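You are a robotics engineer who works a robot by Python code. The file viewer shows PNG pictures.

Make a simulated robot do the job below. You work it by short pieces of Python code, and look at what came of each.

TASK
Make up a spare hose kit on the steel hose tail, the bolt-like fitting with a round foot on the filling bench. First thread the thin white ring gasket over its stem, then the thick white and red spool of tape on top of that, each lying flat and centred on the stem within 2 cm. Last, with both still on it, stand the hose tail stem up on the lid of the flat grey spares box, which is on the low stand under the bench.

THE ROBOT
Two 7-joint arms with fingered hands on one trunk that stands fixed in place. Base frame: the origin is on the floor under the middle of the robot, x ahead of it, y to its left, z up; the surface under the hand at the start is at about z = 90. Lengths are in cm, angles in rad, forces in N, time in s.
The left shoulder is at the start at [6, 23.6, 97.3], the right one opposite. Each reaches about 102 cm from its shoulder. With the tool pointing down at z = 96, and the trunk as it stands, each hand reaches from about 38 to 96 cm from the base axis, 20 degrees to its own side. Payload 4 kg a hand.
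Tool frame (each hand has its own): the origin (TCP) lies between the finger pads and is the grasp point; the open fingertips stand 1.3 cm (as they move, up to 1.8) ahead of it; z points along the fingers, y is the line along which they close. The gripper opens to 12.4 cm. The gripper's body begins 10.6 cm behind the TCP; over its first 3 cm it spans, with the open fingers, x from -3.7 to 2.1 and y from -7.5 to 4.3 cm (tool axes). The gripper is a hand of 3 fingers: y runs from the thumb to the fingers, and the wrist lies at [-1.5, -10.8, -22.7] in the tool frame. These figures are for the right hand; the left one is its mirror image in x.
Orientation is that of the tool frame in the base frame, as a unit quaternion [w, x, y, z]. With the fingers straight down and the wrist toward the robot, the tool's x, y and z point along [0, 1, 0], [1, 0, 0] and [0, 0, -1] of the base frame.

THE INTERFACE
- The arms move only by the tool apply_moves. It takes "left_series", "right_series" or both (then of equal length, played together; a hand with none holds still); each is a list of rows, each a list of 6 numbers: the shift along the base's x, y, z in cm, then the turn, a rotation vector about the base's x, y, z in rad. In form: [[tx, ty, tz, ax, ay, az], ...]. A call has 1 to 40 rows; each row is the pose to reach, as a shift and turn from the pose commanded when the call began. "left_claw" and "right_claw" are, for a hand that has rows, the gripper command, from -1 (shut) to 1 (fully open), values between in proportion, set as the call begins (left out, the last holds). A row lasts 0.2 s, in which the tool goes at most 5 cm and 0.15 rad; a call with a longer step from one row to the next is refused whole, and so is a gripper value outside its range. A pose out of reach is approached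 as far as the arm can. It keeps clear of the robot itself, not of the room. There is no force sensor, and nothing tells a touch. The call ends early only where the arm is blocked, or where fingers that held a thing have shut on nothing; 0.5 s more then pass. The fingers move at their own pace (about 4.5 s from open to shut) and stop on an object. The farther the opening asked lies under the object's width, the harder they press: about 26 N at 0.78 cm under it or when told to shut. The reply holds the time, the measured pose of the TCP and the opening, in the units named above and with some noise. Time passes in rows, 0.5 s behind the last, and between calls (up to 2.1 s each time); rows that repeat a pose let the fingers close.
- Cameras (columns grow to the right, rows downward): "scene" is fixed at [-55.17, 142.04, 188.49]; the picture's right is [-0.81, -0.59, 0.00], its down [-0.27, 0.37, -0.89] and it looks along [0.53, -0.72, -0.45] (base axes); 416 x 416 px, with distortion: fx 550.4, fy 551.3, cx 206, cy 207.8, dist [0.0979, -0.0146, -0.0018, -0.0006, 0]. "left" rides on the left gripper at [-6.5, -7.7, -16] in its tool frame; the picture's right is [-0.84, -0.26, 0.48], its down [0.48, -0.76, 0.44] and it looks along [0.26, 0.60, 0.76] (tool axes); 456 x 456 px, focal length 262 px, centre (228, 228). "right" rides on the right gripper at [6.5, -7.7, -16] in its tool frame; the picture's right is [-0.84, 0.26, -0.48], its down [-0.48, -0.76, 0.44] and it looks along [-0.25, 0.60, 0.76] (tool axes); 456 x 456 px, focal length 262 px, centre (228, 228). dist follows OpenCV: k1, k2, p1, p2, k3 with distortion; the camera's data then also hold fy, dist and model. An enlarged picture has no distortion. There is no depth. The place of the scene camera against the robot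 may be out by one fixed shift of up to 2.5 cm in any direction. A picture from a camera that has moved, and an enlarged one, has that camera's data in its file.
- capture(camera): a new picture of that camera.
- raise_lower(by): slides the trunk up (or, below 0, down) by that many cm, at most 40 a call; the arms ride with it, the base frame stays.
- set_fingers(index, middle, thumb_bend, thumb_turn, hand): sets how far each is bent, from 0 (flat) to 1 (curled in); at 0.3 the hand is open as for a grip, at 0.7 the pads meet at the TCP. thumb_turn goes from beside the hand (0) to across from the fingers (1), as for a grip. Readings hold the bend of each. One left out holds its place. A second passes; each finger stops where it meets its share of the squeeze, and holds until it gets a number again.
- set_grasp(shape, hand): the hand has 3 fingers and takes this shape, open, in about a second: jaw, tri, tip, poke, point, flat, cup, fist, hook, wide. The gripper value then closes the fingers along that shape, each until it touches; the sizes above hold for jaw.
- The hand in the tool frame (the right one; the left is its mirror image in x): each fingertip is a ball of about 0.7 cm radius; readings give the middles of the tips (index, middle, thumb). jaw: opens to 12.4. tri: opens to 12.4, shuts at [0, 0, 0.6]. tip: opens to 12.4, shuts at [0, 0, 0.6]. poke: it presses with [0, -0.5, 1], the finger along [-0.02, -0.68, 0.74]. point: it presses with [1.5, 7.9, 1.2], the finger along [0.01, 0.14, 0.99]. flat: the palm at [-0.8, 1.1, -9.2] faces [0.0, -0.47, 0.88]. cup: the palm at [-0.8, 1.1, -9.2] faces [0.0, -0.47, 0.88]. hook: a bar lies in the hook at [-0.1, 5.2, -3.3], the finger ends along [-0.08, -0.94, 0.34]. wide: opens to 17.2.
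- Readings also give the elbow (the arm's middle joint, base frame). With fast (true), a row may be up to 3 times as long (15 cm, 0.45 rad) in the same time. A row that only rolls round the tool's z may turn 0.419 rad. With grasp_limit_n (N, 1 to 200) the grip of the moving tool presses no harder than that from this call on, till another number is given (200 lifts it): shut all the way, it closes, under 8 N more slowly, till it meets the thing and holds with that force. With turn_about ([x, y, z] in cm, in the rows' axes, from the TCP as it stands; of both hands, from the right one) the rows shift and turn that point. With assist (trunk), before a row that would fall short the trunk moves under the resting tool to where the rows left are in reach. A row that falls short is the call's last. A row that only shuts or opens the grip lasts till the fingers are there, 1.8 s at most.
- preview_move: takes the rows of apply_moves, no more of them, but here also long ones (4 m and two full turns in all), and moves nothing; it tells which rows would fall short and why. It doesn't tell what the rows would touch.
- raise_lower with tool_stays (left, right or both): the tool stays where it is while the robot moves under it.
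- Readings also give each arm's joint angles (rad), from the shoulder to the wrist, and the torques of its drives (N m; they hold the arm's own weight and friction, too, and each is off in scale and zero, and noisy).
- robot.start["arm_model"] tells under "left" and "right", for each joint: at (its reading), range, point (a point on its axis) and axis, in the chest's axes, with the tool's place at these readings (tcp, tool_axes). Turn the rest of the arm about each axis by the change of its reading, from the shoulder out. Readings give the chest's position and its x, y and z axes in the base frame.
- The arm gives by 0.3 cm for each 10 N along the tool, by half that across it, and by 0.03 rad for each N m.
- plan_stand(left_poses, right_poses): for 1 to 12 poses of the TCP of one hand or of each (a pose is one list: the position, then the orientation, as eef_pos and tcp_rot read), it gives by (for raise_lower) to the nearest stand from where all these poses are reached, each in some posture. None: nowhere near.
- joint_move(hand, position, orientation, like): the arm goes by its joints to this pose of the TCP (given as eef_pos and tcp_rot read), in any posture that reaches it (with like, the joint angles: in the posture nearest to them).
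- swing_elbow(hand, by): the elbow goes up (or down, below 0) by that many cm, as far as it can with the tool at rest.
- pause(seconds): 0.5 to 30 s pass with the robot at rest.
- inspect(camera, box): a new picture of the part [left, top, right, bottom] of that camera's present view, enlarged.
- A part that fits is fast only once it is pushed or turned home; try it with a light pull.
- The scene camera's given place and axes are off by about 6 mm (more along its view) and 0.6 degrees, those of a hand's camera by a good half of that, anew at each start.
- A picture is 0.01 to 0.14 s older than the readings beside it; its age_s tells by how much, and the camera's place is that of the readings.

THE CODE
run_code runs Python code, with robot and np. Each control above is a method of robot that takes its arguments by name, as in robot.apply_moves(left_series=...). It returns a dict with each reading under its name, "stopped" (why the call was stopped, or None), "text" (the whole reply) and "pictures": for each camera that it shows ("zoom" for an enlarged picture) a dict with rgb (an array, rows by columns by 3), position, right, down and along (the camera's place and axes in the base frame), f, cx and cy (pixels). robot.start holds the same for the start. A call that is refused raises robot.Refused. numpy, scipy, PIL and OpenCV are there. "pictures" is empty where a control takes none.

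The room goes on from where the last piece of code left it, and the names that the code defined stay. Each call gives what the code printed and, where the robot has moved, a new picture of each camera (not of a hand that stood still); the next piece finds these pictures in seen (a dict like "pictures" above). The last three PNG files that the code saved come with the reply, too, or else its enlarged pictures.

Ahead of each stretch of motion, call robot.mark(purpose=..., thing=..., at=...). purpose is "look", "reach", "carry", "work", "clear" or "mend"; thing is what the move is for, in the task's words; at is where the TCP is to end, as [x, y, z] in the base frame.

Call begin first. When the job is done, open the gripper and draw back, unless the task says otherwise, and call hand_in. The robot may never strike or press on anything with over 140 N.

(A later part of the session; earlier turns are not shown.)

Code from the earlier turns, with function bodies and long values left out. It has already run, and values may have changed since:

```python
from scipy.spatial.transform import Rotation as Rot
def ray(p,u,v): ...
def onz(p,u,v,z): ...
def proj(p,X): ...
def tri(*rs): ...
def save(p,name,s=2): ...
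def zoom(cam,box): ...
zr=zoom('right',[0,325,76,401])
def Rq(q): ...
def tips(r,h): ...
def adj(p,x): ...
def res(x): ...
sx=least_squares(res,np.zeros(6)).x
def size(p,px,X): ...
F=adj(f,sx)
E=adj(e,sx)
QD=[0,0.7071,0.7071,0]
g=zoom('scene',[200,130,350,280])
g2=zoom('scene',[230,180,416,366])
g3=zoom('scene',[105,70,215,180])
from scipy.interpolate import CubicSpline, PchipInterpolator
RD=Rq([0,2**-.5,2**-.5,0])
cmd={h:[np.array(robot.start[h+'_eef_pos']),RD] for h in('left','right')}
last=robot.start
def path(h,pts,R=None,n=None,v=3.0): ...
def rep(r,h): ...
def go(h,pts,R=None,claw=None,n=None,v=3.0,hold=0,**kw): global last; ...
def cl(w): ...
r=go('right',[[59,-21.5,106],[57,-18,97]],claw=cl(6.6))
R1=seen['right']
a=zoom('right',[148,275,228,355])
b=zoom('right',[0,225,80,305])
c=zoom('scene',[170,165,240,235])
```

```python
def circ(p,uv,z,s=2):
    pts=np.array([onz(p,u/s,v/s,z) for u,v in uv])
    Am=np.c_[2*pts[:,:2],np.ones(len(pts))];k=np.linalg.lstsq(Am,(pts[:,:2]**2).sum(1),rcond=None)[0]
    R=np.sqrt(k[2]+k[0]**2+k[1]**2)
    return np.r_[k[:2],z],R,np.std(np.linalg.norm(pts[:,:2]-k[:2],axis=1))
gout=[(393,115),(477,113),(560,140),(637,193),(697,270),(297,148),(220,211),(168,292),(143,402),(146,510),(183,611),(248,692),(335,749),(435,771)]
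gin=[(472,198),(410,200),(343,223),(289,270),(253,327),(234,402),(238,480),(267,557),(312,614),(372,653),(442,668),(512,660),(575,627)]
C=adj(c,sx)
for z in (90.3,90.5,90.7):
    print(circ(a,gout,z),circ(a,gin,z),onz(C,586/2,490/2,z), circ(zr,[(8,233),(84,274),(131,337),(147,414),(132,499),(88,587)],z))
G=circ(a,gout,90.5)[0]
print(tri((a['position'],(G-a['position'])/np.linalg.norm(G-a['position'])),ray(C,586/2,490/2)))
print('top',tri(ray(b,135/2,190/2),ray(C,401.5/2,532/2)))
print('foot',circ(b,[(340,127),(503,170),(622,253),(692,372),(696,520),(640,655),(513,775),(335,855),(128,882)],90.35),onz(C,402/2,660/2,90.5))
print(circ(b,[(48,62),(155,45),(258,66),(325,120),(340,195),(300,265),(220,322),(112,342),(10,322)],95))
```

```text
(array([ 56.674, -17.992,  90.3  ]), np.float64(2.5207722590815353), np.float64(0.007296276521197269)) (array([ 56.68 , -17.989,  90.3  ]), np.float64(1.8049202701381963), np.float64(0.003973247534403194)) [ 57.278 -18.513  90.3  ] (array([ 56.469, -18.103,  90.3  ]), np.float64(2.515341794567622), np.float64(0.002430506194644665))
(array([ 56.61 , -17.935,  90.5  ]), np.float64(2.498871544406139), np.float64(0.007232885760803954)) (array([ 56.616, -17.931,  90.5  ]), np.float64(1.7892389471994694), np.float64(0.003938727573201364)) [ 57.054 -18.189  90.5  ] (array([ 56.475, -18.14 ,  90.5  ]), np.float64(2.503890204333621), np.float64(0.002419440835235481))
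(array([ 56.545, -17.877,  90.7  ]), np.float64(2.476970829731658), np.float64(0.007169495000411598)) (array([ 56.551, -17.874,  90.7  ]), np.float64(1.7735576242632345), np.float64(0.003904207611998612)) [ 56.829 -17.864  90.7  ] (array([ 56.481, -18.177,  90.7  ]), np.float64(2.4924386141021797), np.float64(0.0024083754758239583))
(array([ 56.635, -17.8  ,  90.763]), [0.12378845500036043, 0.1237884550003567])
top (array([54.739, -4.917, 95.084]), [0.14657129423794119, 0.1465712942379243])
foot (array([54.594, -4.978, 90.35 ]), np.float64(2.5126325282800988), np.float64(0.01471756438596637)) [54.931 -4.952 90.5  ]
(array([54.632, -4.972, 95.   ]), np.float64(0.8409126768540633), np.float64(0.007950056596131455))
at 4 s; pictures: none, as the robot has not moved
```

```python
cmd['right'][0]=np.array(r['right_eef_pos'])
RG=Rot.from_rotvec([0,0.024,0])*RD
r=go('right',[[56.62,-17.9,91.45]],R=RG,claw=cl(5.9),v=2.0)
print(tips(r,'right'))
a=zoom('right',[165,245,275,355]);c=zoom('scene',[180,175,250,245])
save(a,'a.png');save(c,'c.png')
```

```text
right t 5.5 stopped None pos [56.61, -17.84, 91.38] cmd [ 56.62 -17.9   91.45] rot err [ 0.    -0.004  0.   ] w 5.84
  tips [[0.81, 3.58, 0.49], [-0.87, 3.77, 0.56], [-0.04, -3.72, 0.72]] bend [0.51, 0.51, 0.51, 1.0] elbow [17.49, -33.05, 134.31]
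  q [-0.319, 0.209, -0.087, 2.143, -1.121, 0.45, 1.08] tau [-5.3, -12.25, 3.43, -6.56, -0.09, -0.27, -0.38] chest [0.2, -0.06, 97.27]
[[ 60.18  -17.03   90.819]
 [ 60.368 -18.71   90.745]
 [ 52.876 -17.88   90.734]]
at 6 s; pictures: scene, right, a.png, c.png
```

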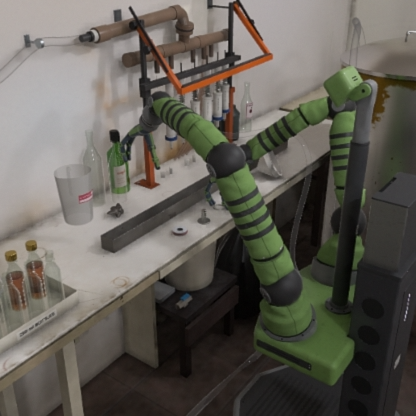

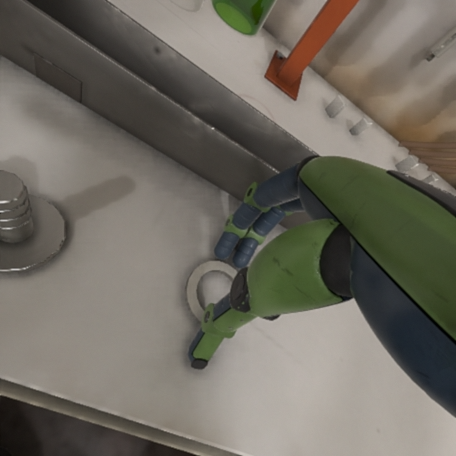

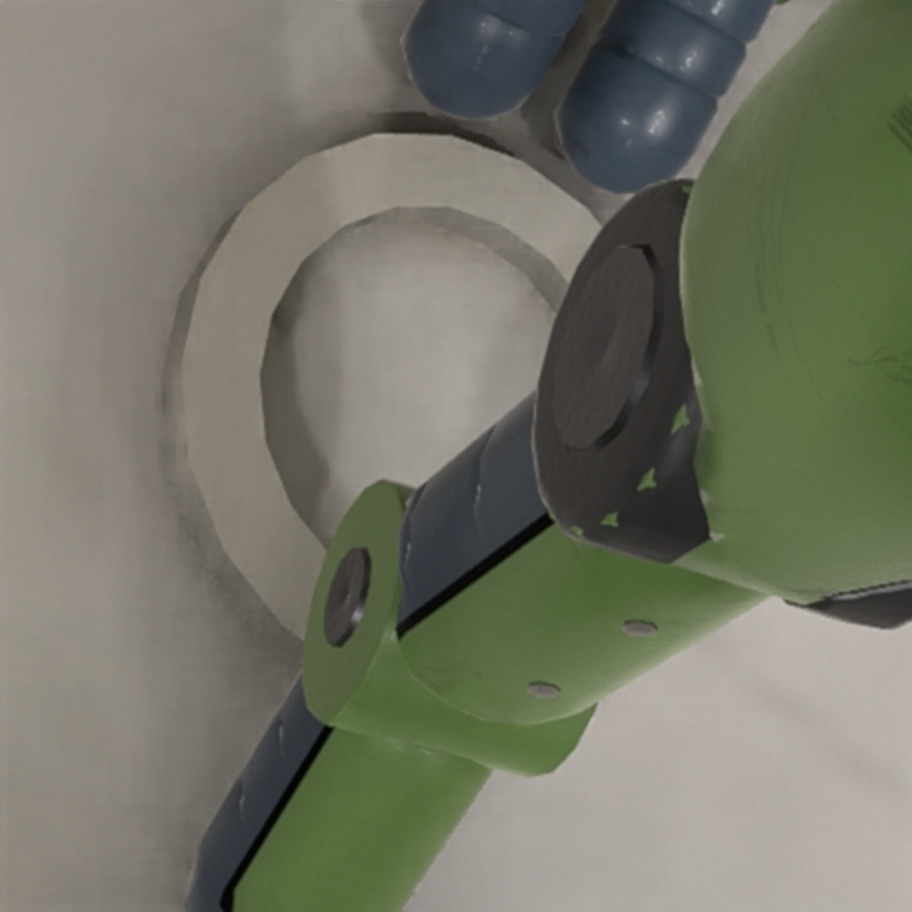

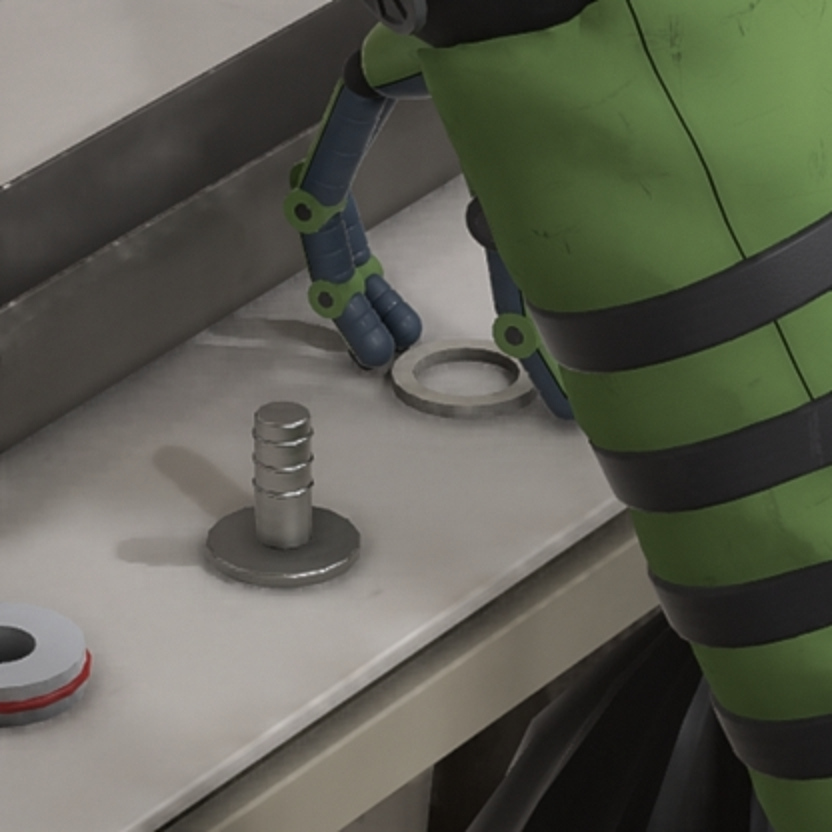

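```python
gout2=[(375,133),(451,136),(521,163),(584,206),(303,158),(241,208),(199,282),(182,372),(188,468),(226,555),(289,627)]
for z in(90.3,90.5,90.7):print(circ(a,gout2,z))
r=go('right',[[56.62,-17.93,91.41]],claw=cl(3.8),n=2,hold=4,grasp_limit_n=8)
print(tips(r,'right'))
a=zoom('right',[165,245,275,355]);c=zoom('scene',[180,175,250,245])
save(a,'a.png');save(c,'c.png')
```

```text
(array([ 56.5  , -17.974,  90.3  ]), np.float64(2.491159305817488), np.float64(0.012250510174267646))
(array([ 56.414, -17.896,  90.5  ]), np.float64(2.4623597762712617), np.float64(0.012108885779188986))
(array([ 56.329, -17.819,  90.7  ]), np.float64(2.4335602467231534), np.float64(0.011967261384111109))
right t 7.5 stopped None pos [56.59, -17.86, 91.49] cmd [ 56.62 -17.93  91.41] rot err [ 0.    -0.004  0.   ] w 4.41
  tips [[0.78, 2.8, 0.4], [-0.88, 2.91, 0.49], [0.05, -2.99, 0.82]] bend [0.57, 0.56, 0.56, 1.0] elbow [17.67, -33.3, 134.31]
  q [-0.319, 0.213, -0.087, 2.14, -1.119, 0.45, 1.079] tau [-4.3, -11.5, 3.02, -6.45, -0.12, -0.11, -0.4] chest [0.18, -0.06, 97.27]
[[ 59.382 -17.08   91.035]
 [ 59.49  -18.74   90.942]
 [ 53.584 -17.81   90.729]]
at 8 s; pictures: scene, right, a.png, c.png
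```

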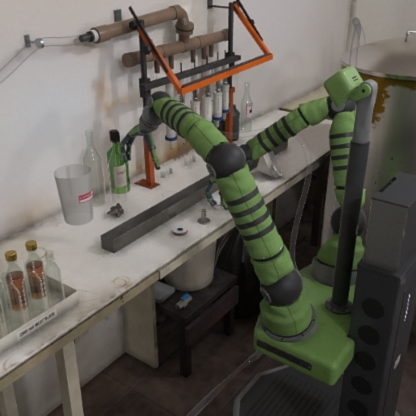

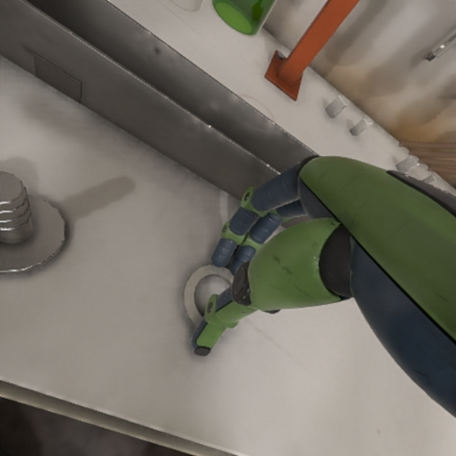

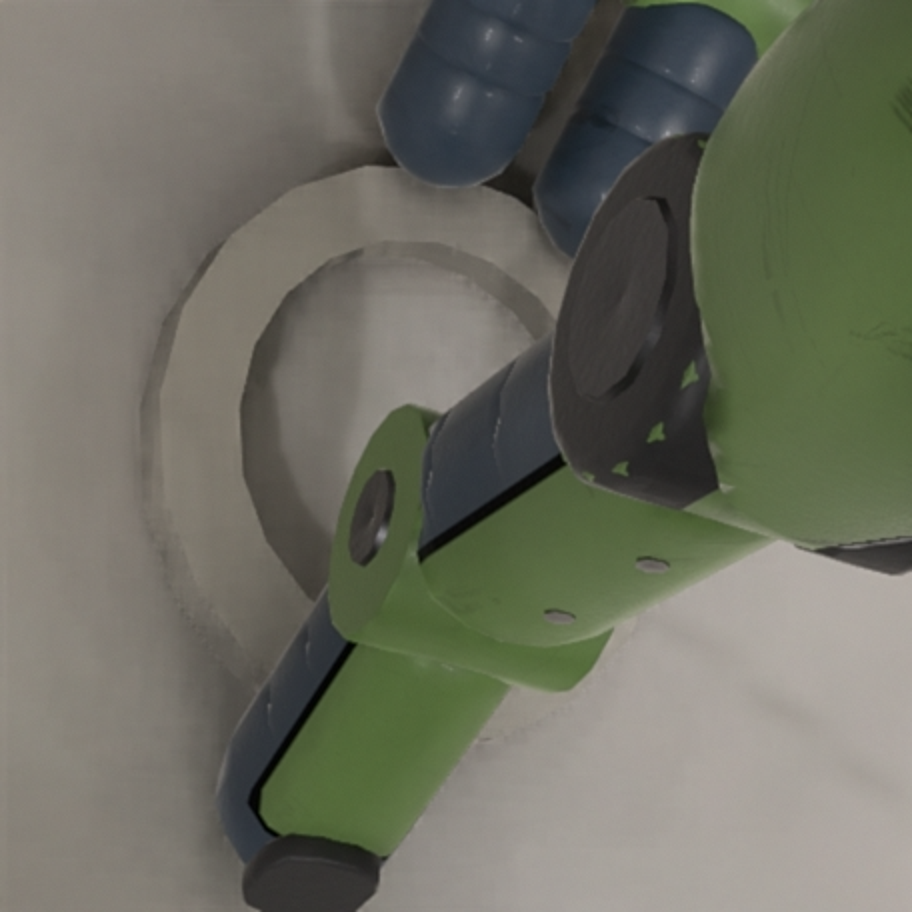

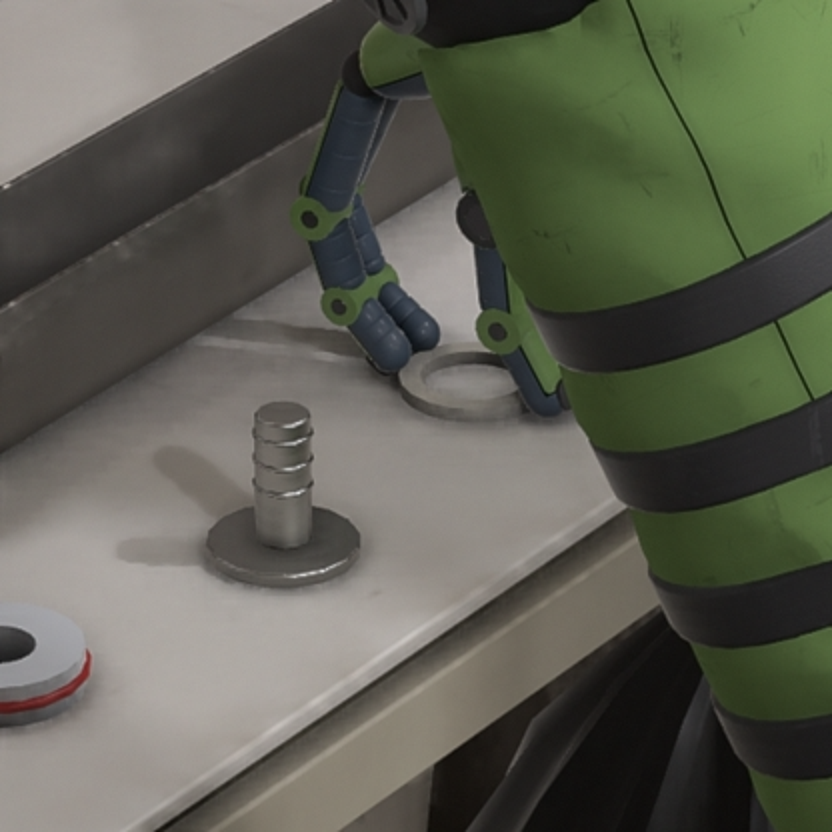

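```python
c=zoom('scene',[204,194,232,222]);save(c,'c.png')
a=zoom('right',[200,240,260,300]);save(a,'a.png')
b=zoom('right',[178,305,238,365]);save(b,'b.png')
print(proj(adj(c,sx),tips(r,'right'))*2)
print(proj(a,tips(r,'right'))*2,proj(b,tips(r,'right'))*2)
```

```text
[[265.473 312.804]
 [330.703 271.936]
 [653.91  429.187]]
[[ 329.273  212.331]
 [ 595.278  346.66 ]
 [  65.473 1416.561]] [[ 663.673 -775.669]
 [ 929.678 -641.34 ]
 [ 399.873  428.561]]
at 8 s; pictures: c.png, a.png, b.png
```

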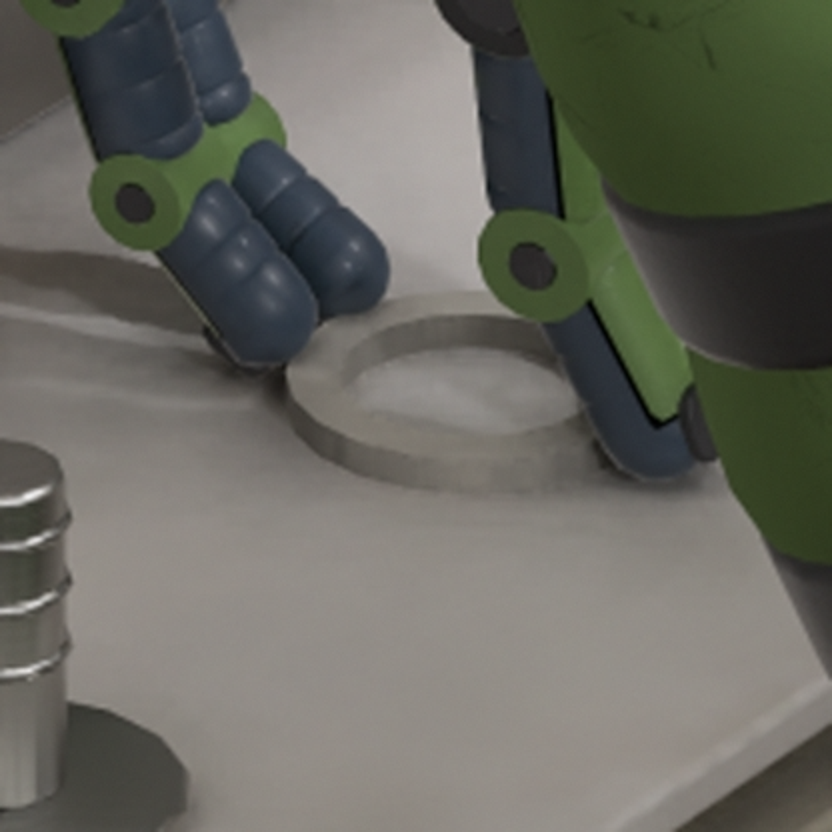

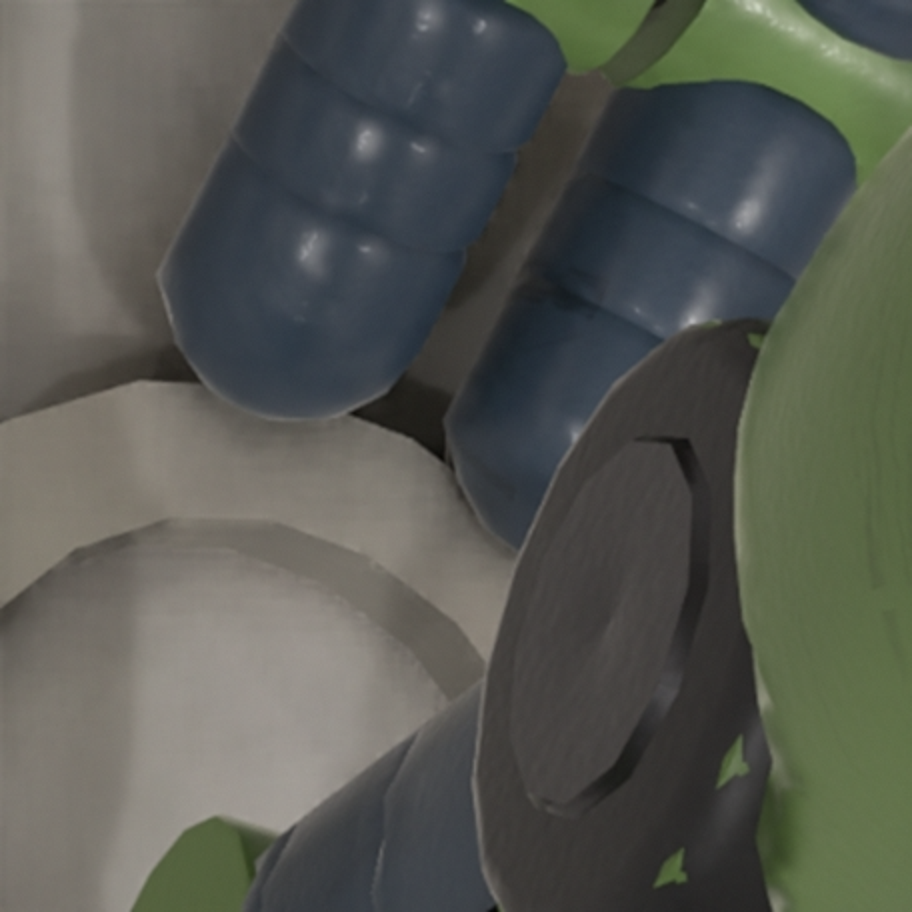

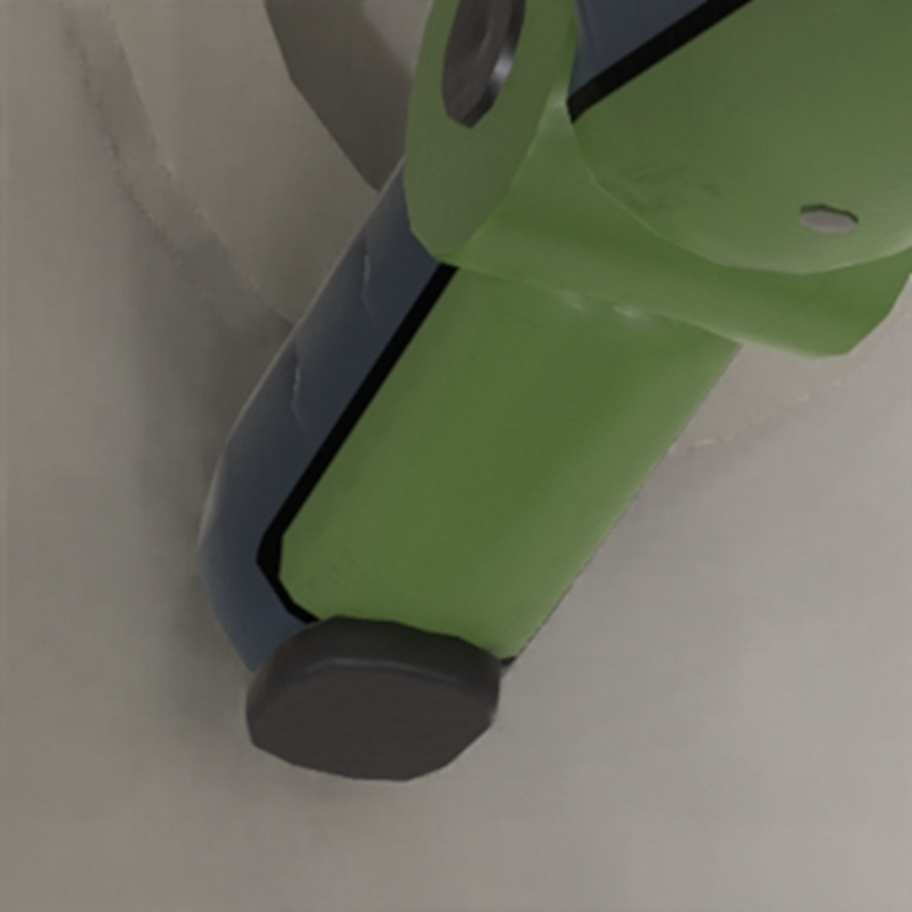

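```python
robot.mark(purpose='mend',thing='thin white ring gasket',at=[56.6,-17.9,91.25])
RG=Rot.from_rotvec([0,0.06,0])*RD
r=go('right',[[56.62,-17.93,91.36]],R=RG,claw=cl(5.4),n=3)
print(tips(r,'right'))
r=go('right',[[56.62,-17.93,91.25]],claw=cl(4.0),n=2,hold=3,grasp_limit_n=8)
print(tips(r,'right'))
a=zoom('right',[165,245,275,355]);c=zoom('scene',[204,194,232,222])
save(a,'a.png');save(c,'c.png')
```

```text
right t 8.7 stopped None pos [56.55, -17.89, 91.41] cmd [ 56.62 -17.93  91.36] rot err [ 0.    -0.003  0.001] w 5.37
  tips [[0.78, 3.26, 0.36], [-0.89, 3.32, 0.35], [-0.01, -3.54, 0.66]] bend [0.54, 0.53, 0.53, 1.0] elbow [18.15, -33.31, 134.35]
  q [-0.298, 0.225, -0.066, 2.115, -1.035, 0.475, 0.993] tau [-4.17, -11.19, 2.97, -5.56, -0.01, -0.04, -0.42] chest [0.17, -0.06, 97.28]
[[ 59.783 -17.105  90.866]
 [ 59.846 -18.775  90.873]
 [ 52.978 -17.905  90.951]]
right t 10.2 stopped None pos [56.64, -17.76, 91.34] cmd [ 56.62 -17.93  91.25] rot err [ 0.    -0.006  0.003] w 4.32
  tips [[0.81, 2.82, 0.51], [-0.9, 2.86, 0.48], [-0.05, -2.85, 0.79]] bend [0.56, 0.56, 0.56, 1.0] elbow [18.15, -33.31, 134.35]
  q [-0.298, 0.223, -0.066, 2.114, -1.035, 0.473, 0.993] tau [-4.39, -10.46, 2.59, -3.12, 0.27, 0.49, -0.44] chest [0.19, -0.05, 97.28]
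[[ 59.426 -16.942  90.679]
 [ 59.473 -18.652  90.707]
 [ 53.752 -17.818  90.704]]
at 10 s; pictures: scene, a.png, c.png
```

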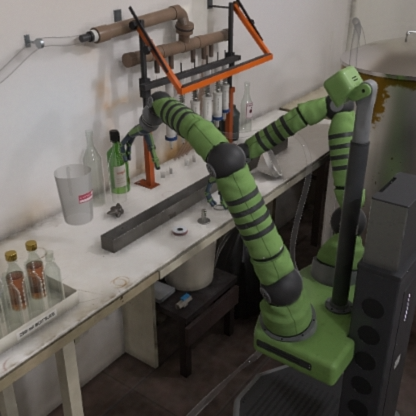

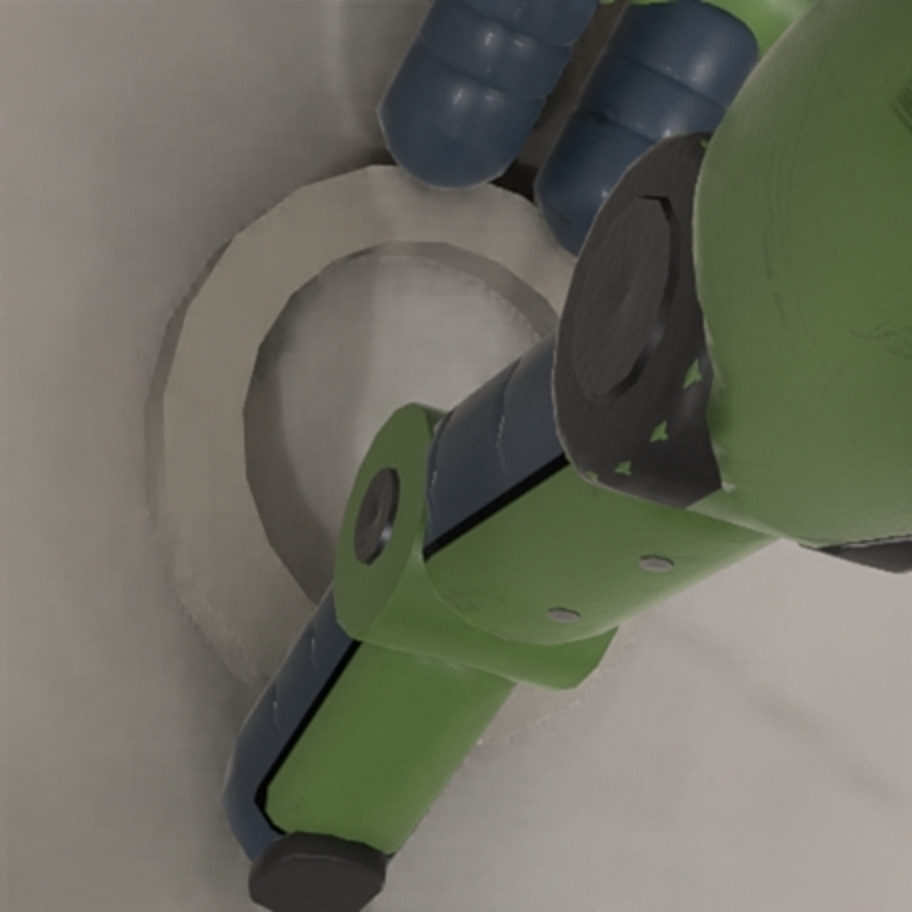

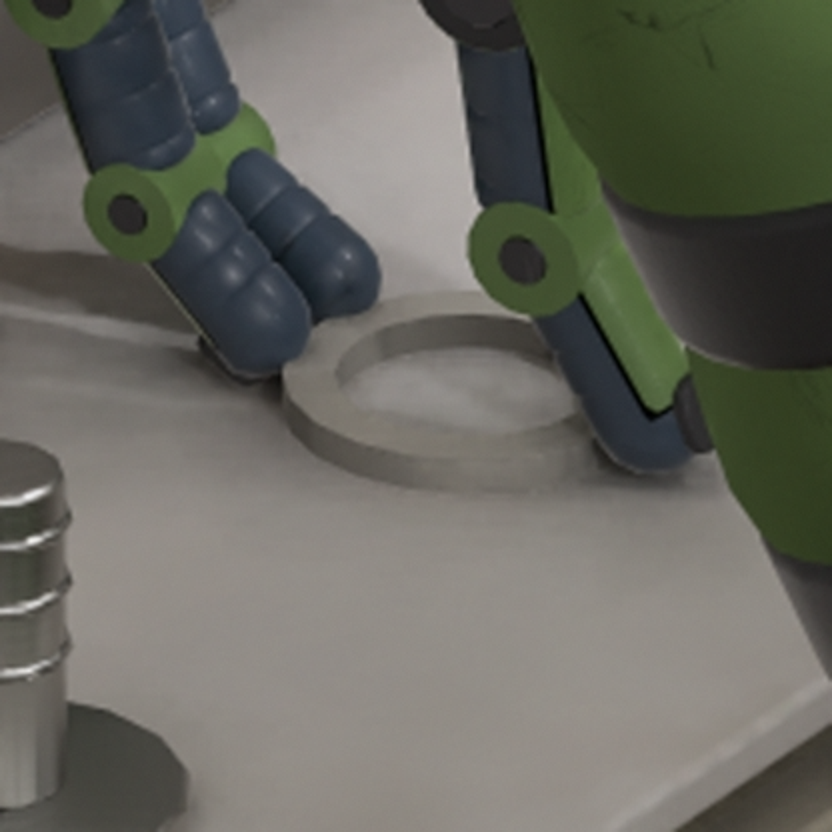

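```python
robot.mark(purpose='carry',thing='thin white ring gasket',at=[54.9,-4.95,91.9])
r=go('right',[[56.62,-17.9,92.8]],n=4)
print(tips(r,'right'))
a=zoom('right',[165,245,275,355]);c=zoom('scene',[200,188,236,224])
save(a,'a.png');save(c,'c.png')
```

```text
right t 11.5 stopped stopped in row 4 (right hand): the held thing left the tool; the commanded pose is now the measured one pos [56.6, -17.92, 92.68] cmd [ 56.62 -17.9   92.8 ] rot err [-0.001 -0.002  0.001] w 3.97
  tips [[0.72, 2.72, 0.53], [-0.94, 2.65, 0.35], [0.05, -2.81, 0.77]] bend [0.57, 0.57, 0.58, 1.0] elbow [17.83, -33.48, 134.18]
  q [-0.293, 0.208, -0.049, 2.096, -0.979, 0.506, 0.937] tau [-4.5, -13.52, 3.71, -6.88, 0.03, -0.31, -0.42] chest [0.19, -0.06, 97.27]
t: 11.5
left_eef_pos: [66.97, 14.1, 117.46]
left_tcp_rot: [0.0, 0.707, 0.707, 0.0]
left_gripper_width: 12.36
left_shape: jaw
left_bend: [0.3, 0.3, 0.3, 0.98]
left_fingertips: [[-0.85, 6.91, 0.48], [0.9, 6.87, 0.56], [-0.01, -6.84, 0.16]]
left_joint angles: [-0.424, 0.353, -0.007, 1.279, -0.597, 1.066, 0.475]
left_joint torques: [-5.82, -16.9, 2.79, -9.14, -0.51, -0.61, 0.07]
left_elbow: [22.06, 29.48, 133.46]
right_eef_pos: [56.6, -17.92, 92.68]
right_tcp_rot: [-0.02, 0.706, 0.707, -0.021]
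right_gripper_width: 3.97
right_shape: jaw
right_bend: [0.57, 0.57, 0.58, 1.0]
right_fingertips: [[0.72, 2.72, 0.53], [-0.94, 2.65, 0.35], [0.05, -2.81, 0.77]]
right_joint angles: [-0.293, 0.208, -0.049, 2.096, -0.979, 0.506, 0.937]
right_joint torques: [-4.5, -13.52, 3.71, -6.88, 0.03, -0.31, -0.42]
right_elbow: [17.83, -33.48, 134.18]
right joints allow a turn about the tool's z of: [3.316, -0.175]
trunk travel left (down, up): [-33.6, 25.4]
chest position: [0.19, -0.06, 97.27]
chest axes: [[1.0, 0.0, -0.0018], [0.0, 1.0, 0.0001], [0.0018, -0.0001, 1.0]]
stopped in row 4 (right hand): the held thing left the tool; the commanded pose is now the measured one
[[ 59.284 -17.197  91.992]
 [ 59.227 -18.857  92.178]
 [ 53.75  -17.875  92.074]]
at 12 s; pictures: scene, right, a.png, c.png
```

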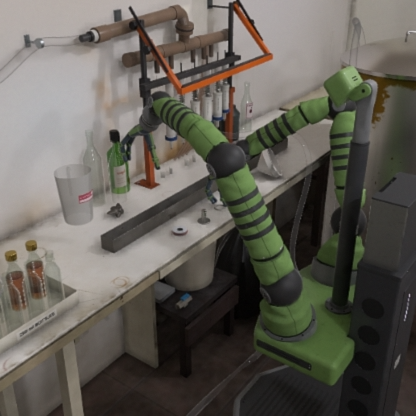

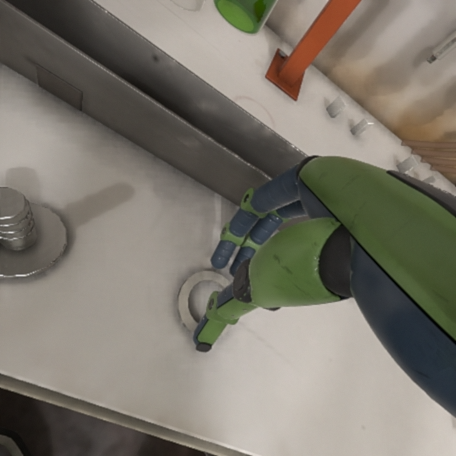

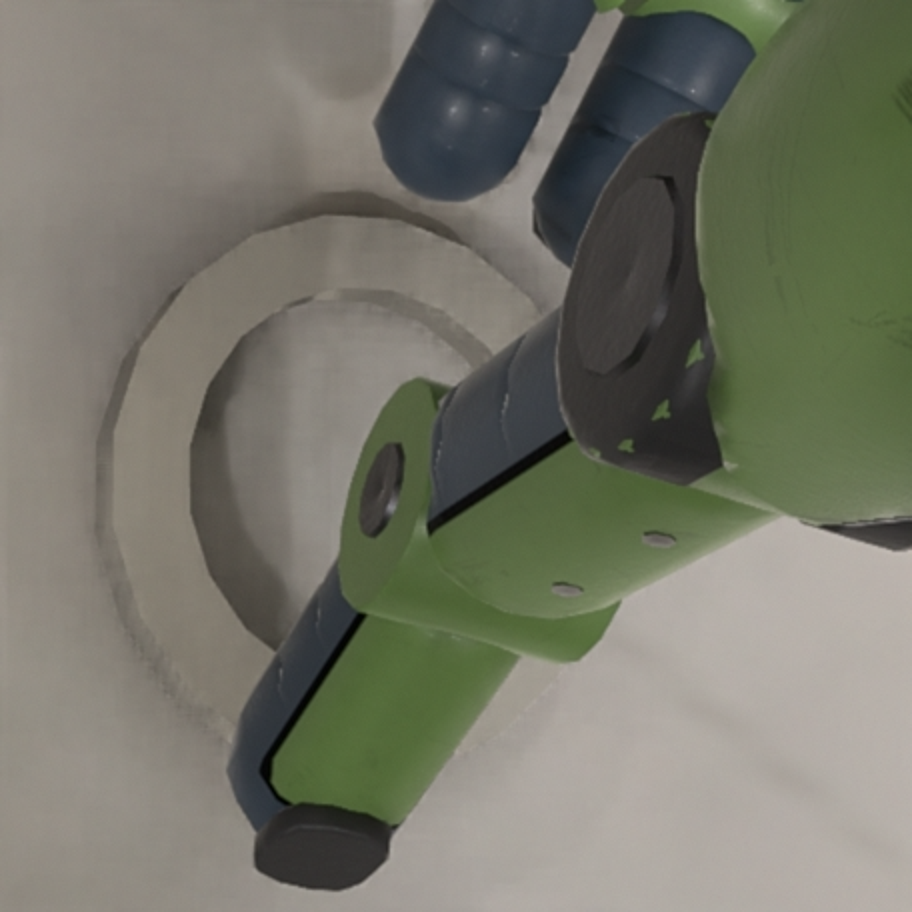

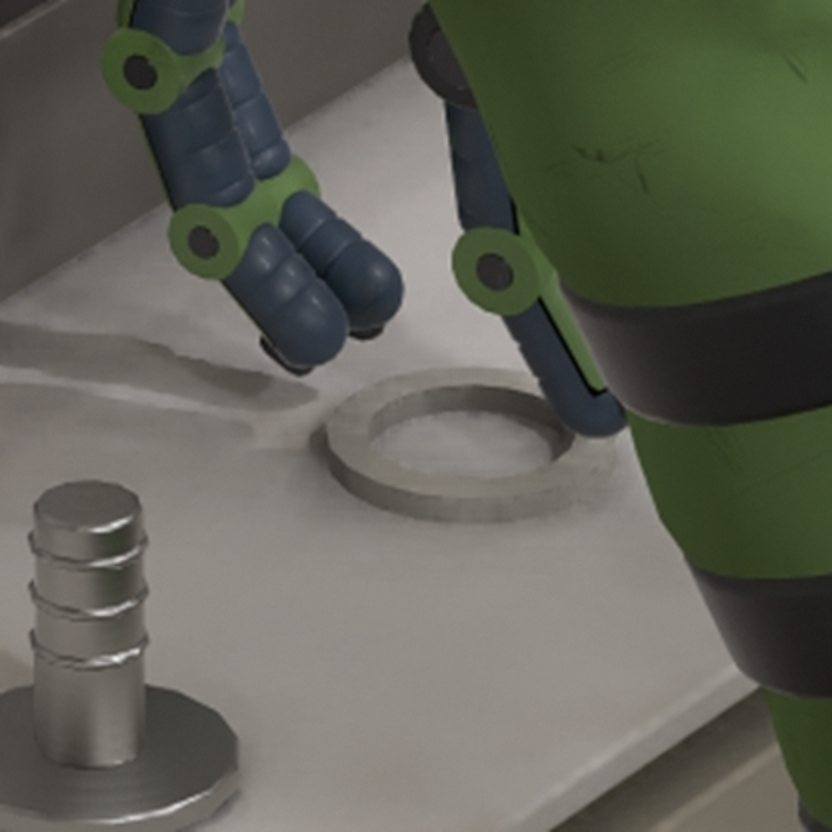

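```python
cmd['right']=[np.array(r['right_eef_pos']),Rq(r['right_tcp_rot'])]
robot.mark(purpose='mend',thing='thin white ring gasket',at=[53,-17.9,91.2])
r=robot.set_fingers(index=0.27,middle=0.27,thumb_bend=0.8,hand='right');rep(r,'right')
print(tips(r,'right'))
a=zoom('right',[150,170,330,350]);c=zoom('scene',[190,178,240,228])
save(a,'a.png');save(c,'c.png')
```

```text
right t 12.9 stopped None pos [56.69, -17.89, 92.74] cmd [ 56.6  -17.92  92.68] rot err [0. 0. 0.] w 2.52
  tips [[0.67, 4.93, 0.63], [-0.93, 4.93, 0.95], [0.45, 0.77, 0.73]] bend [0.43, 0.42, 0.79, 1.0] elbow [17.46, -33.77, 133.92]
  q [-0.291, 0.206, -0.049, 2.096, -0.979, 0.506, 0.937] tau [-5.12, -12.82, 4.04, -6.86, -0.07, -0.28, -0.39] chest [0.2, -0.06, 97.27]
[[ 61.574 -17.214  91.824]
 [ 61.558 -18.815  91.507]
 [ 57.416 -17.44   91.966]]
at 13 s; pictures: scene, right, a.png, c.png
```

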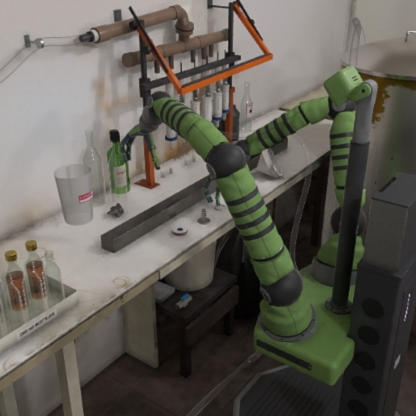

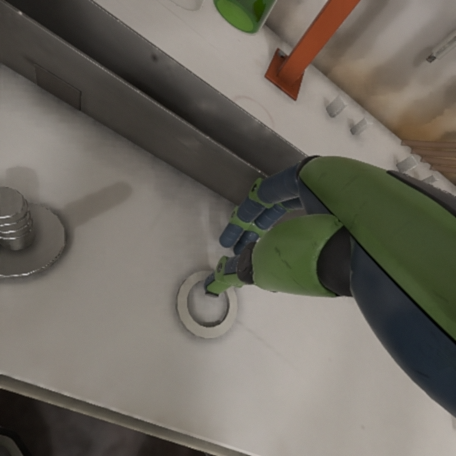

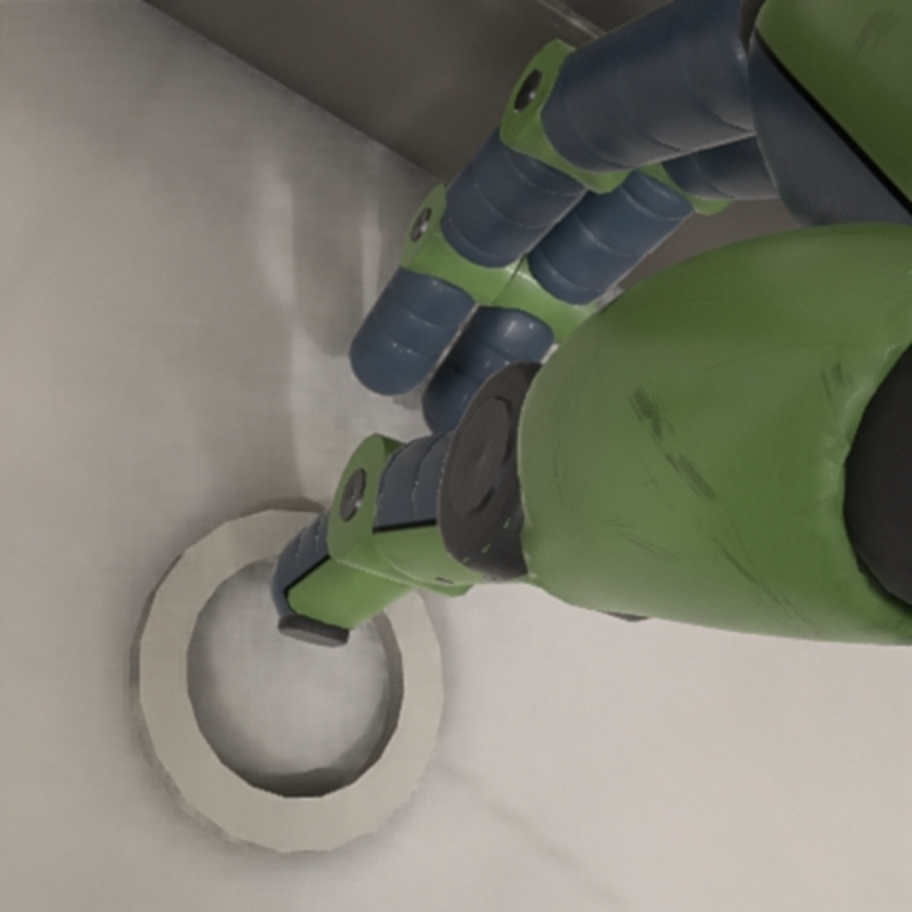

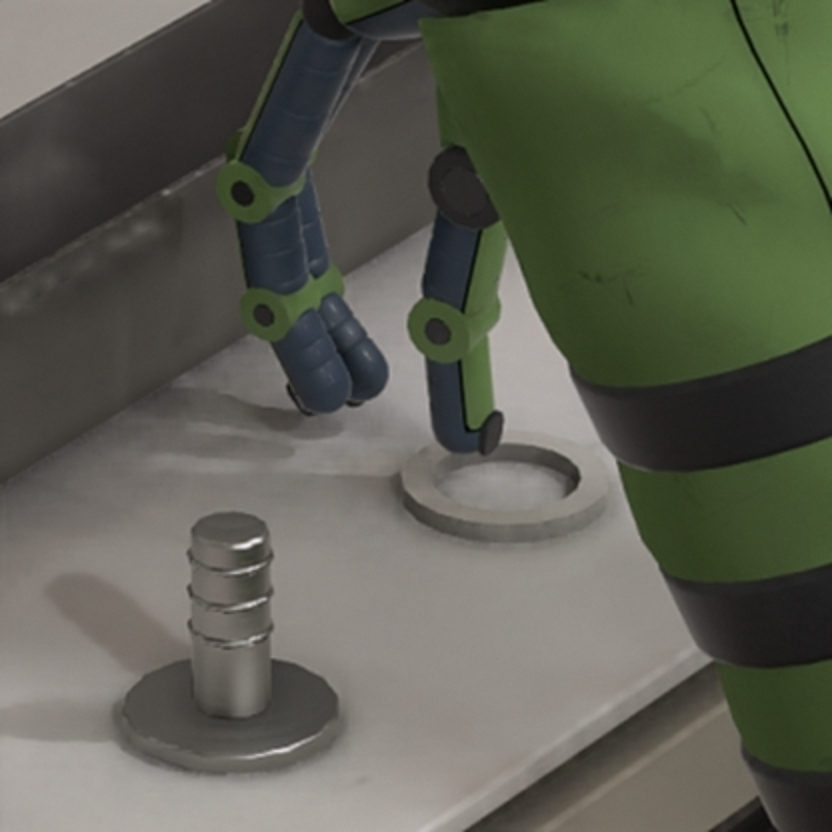

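```python
Cg=adj(c,sx);print(onz(Cg,505/2,478/2,90.5))
gout3=[(270,510),(225,521),(187,548),(157,590),(141,643),(140,705),(157,760),(188,806),(234,838),(287,851),(343,847),(391,821),(426,776),(442,718),(440,652),(421,597)]
print(circ(a,gout3,90.5))
RG=Rot.from_rotvec([0,0.03,0])*RD
r=go('right',[[52.4,-18.15,92.6]],R=RG,n=5)
print(tips(r,'right'))
a=zoom('right',[150,170,330,350]);c=zoom('scene',[190,178,240,228])
save(a,'a.png');save(c,'c.png')
```

```text
[ 56.48  -18.067  90.5  ]
(array([ 56.005, -17.931,  90.5  ]), np.float64(2.4894948135670325), np.float64(0.018735203913917926))
right t 14.5 stopped None pos [52.37, -18.27, 92.52] cmd [ 52.4  -18.15  92.6 ] rot err [ 0.006  0.001 -0.   ] w 4.15
  tips [[0.77, 7.32, 0.45], [-0.91, 7.33, 0.54], [0.57, 1.61, 0.38]] bend [0.28, 0.28, 0.79, 1.0] elbow [13.86, -34.91, 134.83]
  q [-0.328, 0.108, -0.065, 2.236, -1.093, 0.483, 1.068] tau [-4.1, -9.96, 3.64, -6.53, -0.11, -0.27, -0.34] chest [0.19, -0.06, 97.27]
[[ 59.673 -17.497  91.847]
 [ 59.68  -19.176  91.747]
 [ 53.967 -17.698  92.093]]
at 14 s; pictures: scene, right, a.png, c.png
```

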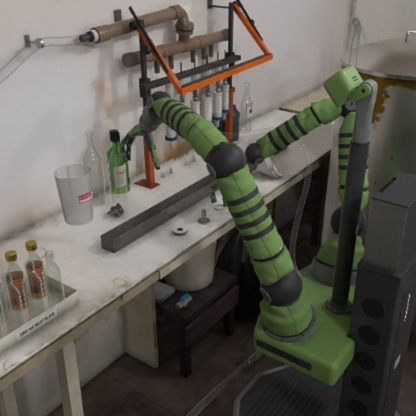

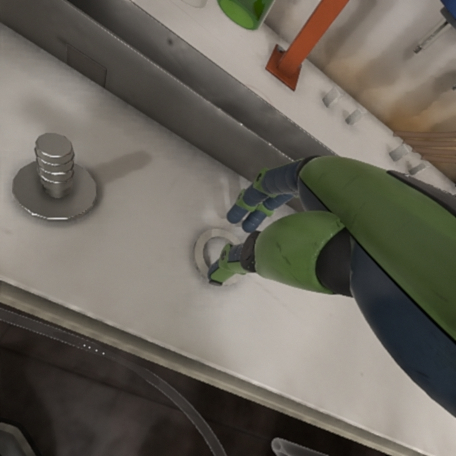

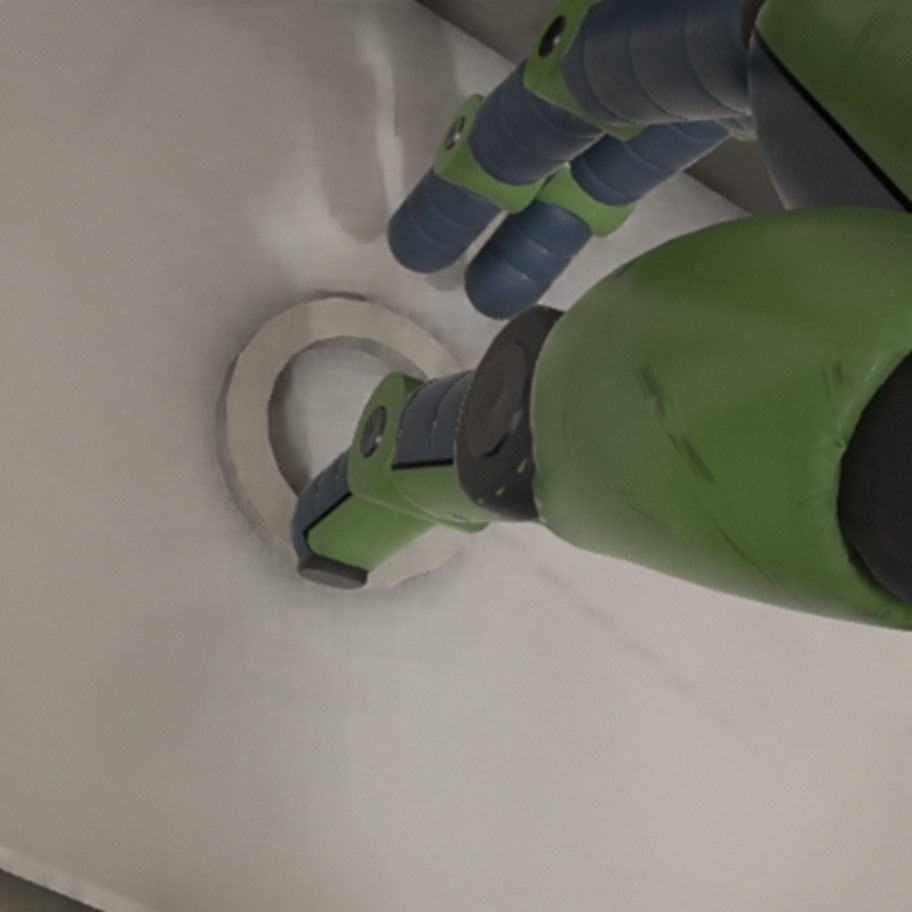

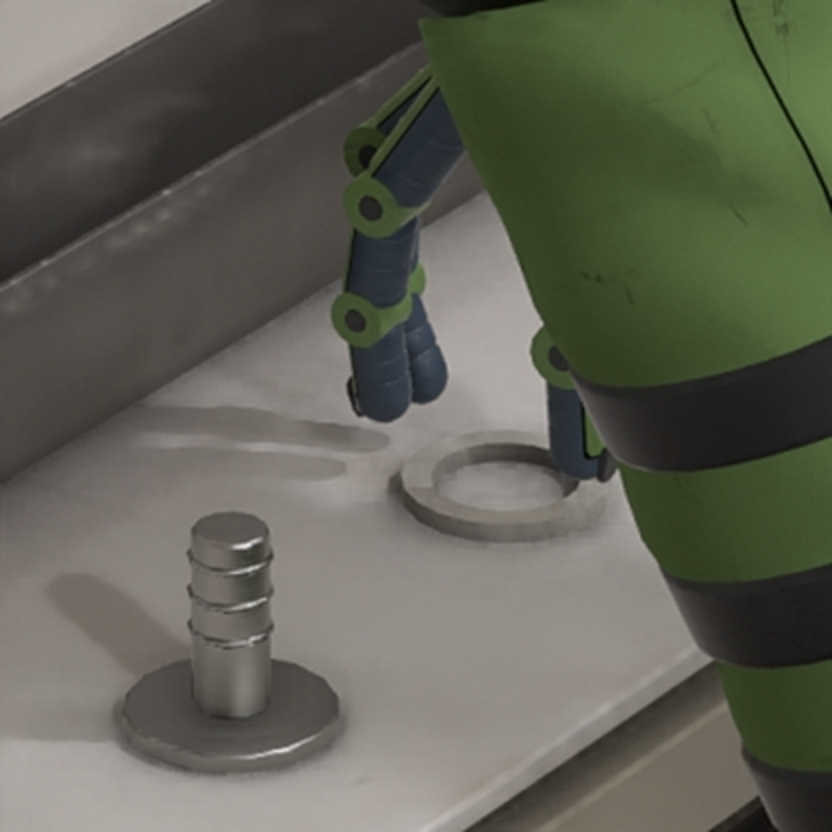

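```python
r=robot.set_fingers(index=0.235,middle=0.235,thumb_bend=0.768,hand='right');rep(r,'right')
print(tips(r,'right'))
b=zoom('right',[5,125,105,225]);save(b,'b.png')
```

```text
right t 15.5 stopped None pos [52.36, -18.27, 92.48] cmd [ 52.4  -18.15  92.6 ] rot err [ 0.006  0.004 -0.   ] w 6.1
  tips [[0.91, 8.24, 0.12], [-0.99, 8.44, 0.47], [0.47, 0.72, 0.61]] bend [0.23, 0.23, 0.76, 1.0] elbow [13.86, -34.91, 134.83]
  q [-0.328, 0.108, -0.065, 2.236, -1.093, 0.483, 1.068] tau [-4.11, -10.14, 3.77, -6.6, -0.03, -0.19, -0.35] chest [0.18, -0.07, 97.27]
[[ 60.591 -17.359  92.086]
 [ 60.779 -19.257  91.718]
 [ 53.059 -17.796  91.849]]
at 15 s; pictures: scene, right, b.png
```

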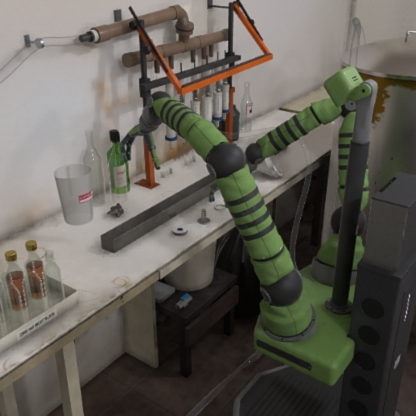

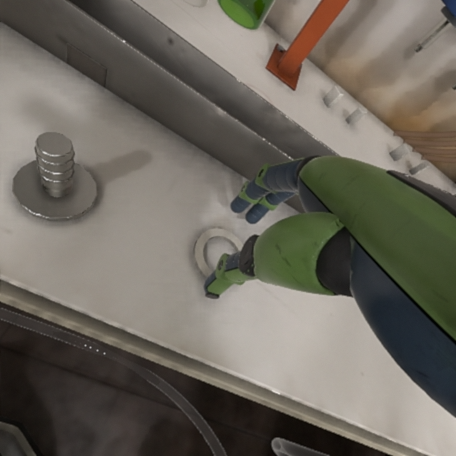

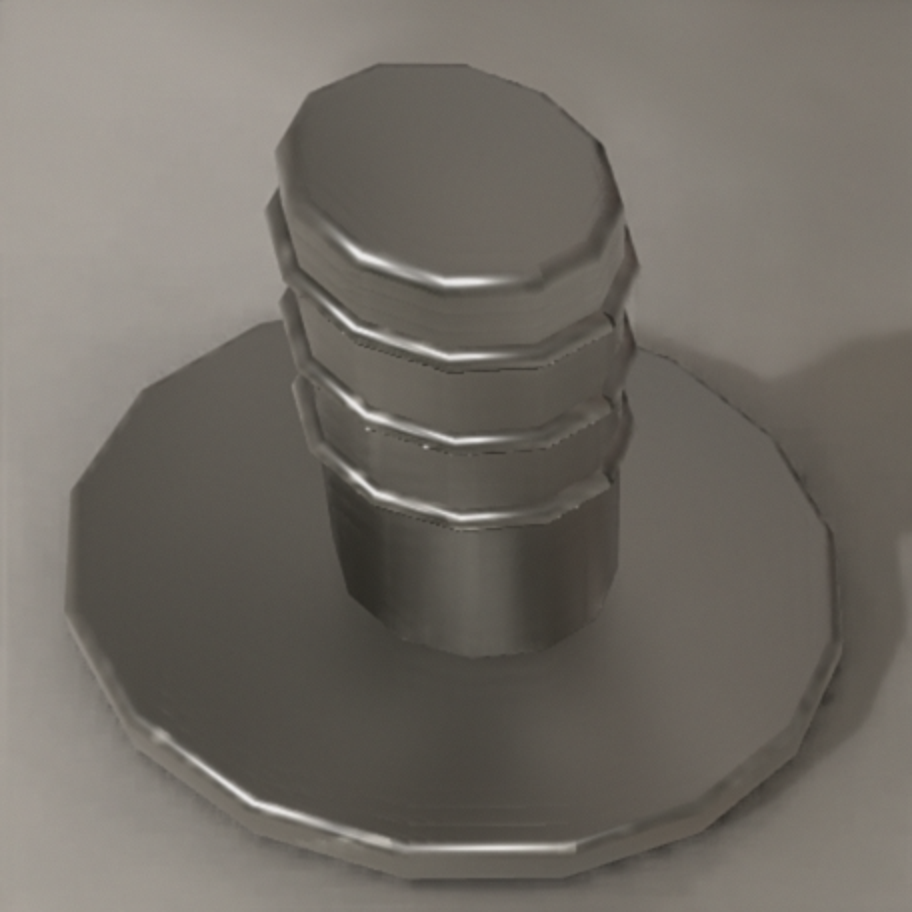

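```python
HT_b=b
robot.mark(purpose='reach',thing='thin white ring gasket',at=[52.3,-18.05,91.15])
RG=Rot.from_rotvec([-0.005,0.003,0])*RD
r=go('right',[[52.33,-17.97,91.24]],R=RG,n=3)
print(tips(r,'right'))
r=robot.set_fingers(index=0.36,middle=0.36,thumb_bend=0.785,hand='right');rep(r,'right')
print(tips(r,'right'))
a=zoom('right',[170,180,290,300]);c=zoom('scene',[200,188,236,224])
save(a,'a.png');save(c,'c.png')
```

```text
right t 16.6 stopped None pos [52.31, -18.01, 91.3] cmd [ 52.33 -17.97  91.24] rot err [0.002 0.003 0.001] w 6.1
  tips [[0.91, 8.24, 0.12], [-0.99, 8.44, 0.47], [0.51, 0.8, 0.75]] bend [0.23, 0.23, 0.77, 1.0] elbow [14.2, -34.39, 134.79]
  q [-0.344, 0.12, -0.082, 2.272, -1.232, 0.454, 1.211] tau [-3.75, -9.08, 3.28, -5.74, 0.04, 0.1, -0.43] chest [0.18, -0.06, 97.28]
[[ 60.548 -17.089  91.131]
 [ 60.749 -18.989  90.785]
 [ 53.105 -17.501  90.544]]
right t 18.0 stopped None pos [52.3, -18.02, 91.44] cmd [ 52.33 -17.97  91.24] rot err [ 0.002 -0.006  0.003] w 4.14
  tips [[0.8, 6.74, 0.58], [-0.82, 7.67, 0.71], [0.52, 1.2, 0.53]] bend [0.31, 0.27, 0.77, 1.0] elbow [14.12, -34.39, 134.99]
  q [-0.347, 0.117, -0.084, 2.278, -1.258, 0.452, 1.236] tau [-3.67, -9.15, 3.18, -4.71, 0.18, 0.17, -0.4] chest [0.17, -0.06, 97.28]
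[[ 59.039 -17.203  90.877]
 [ 59.974 -18.82   90.754]
 [ 53.5   -17.498  90.912]]
at 18 s; pictures: scene, right, a.png, c.png
```

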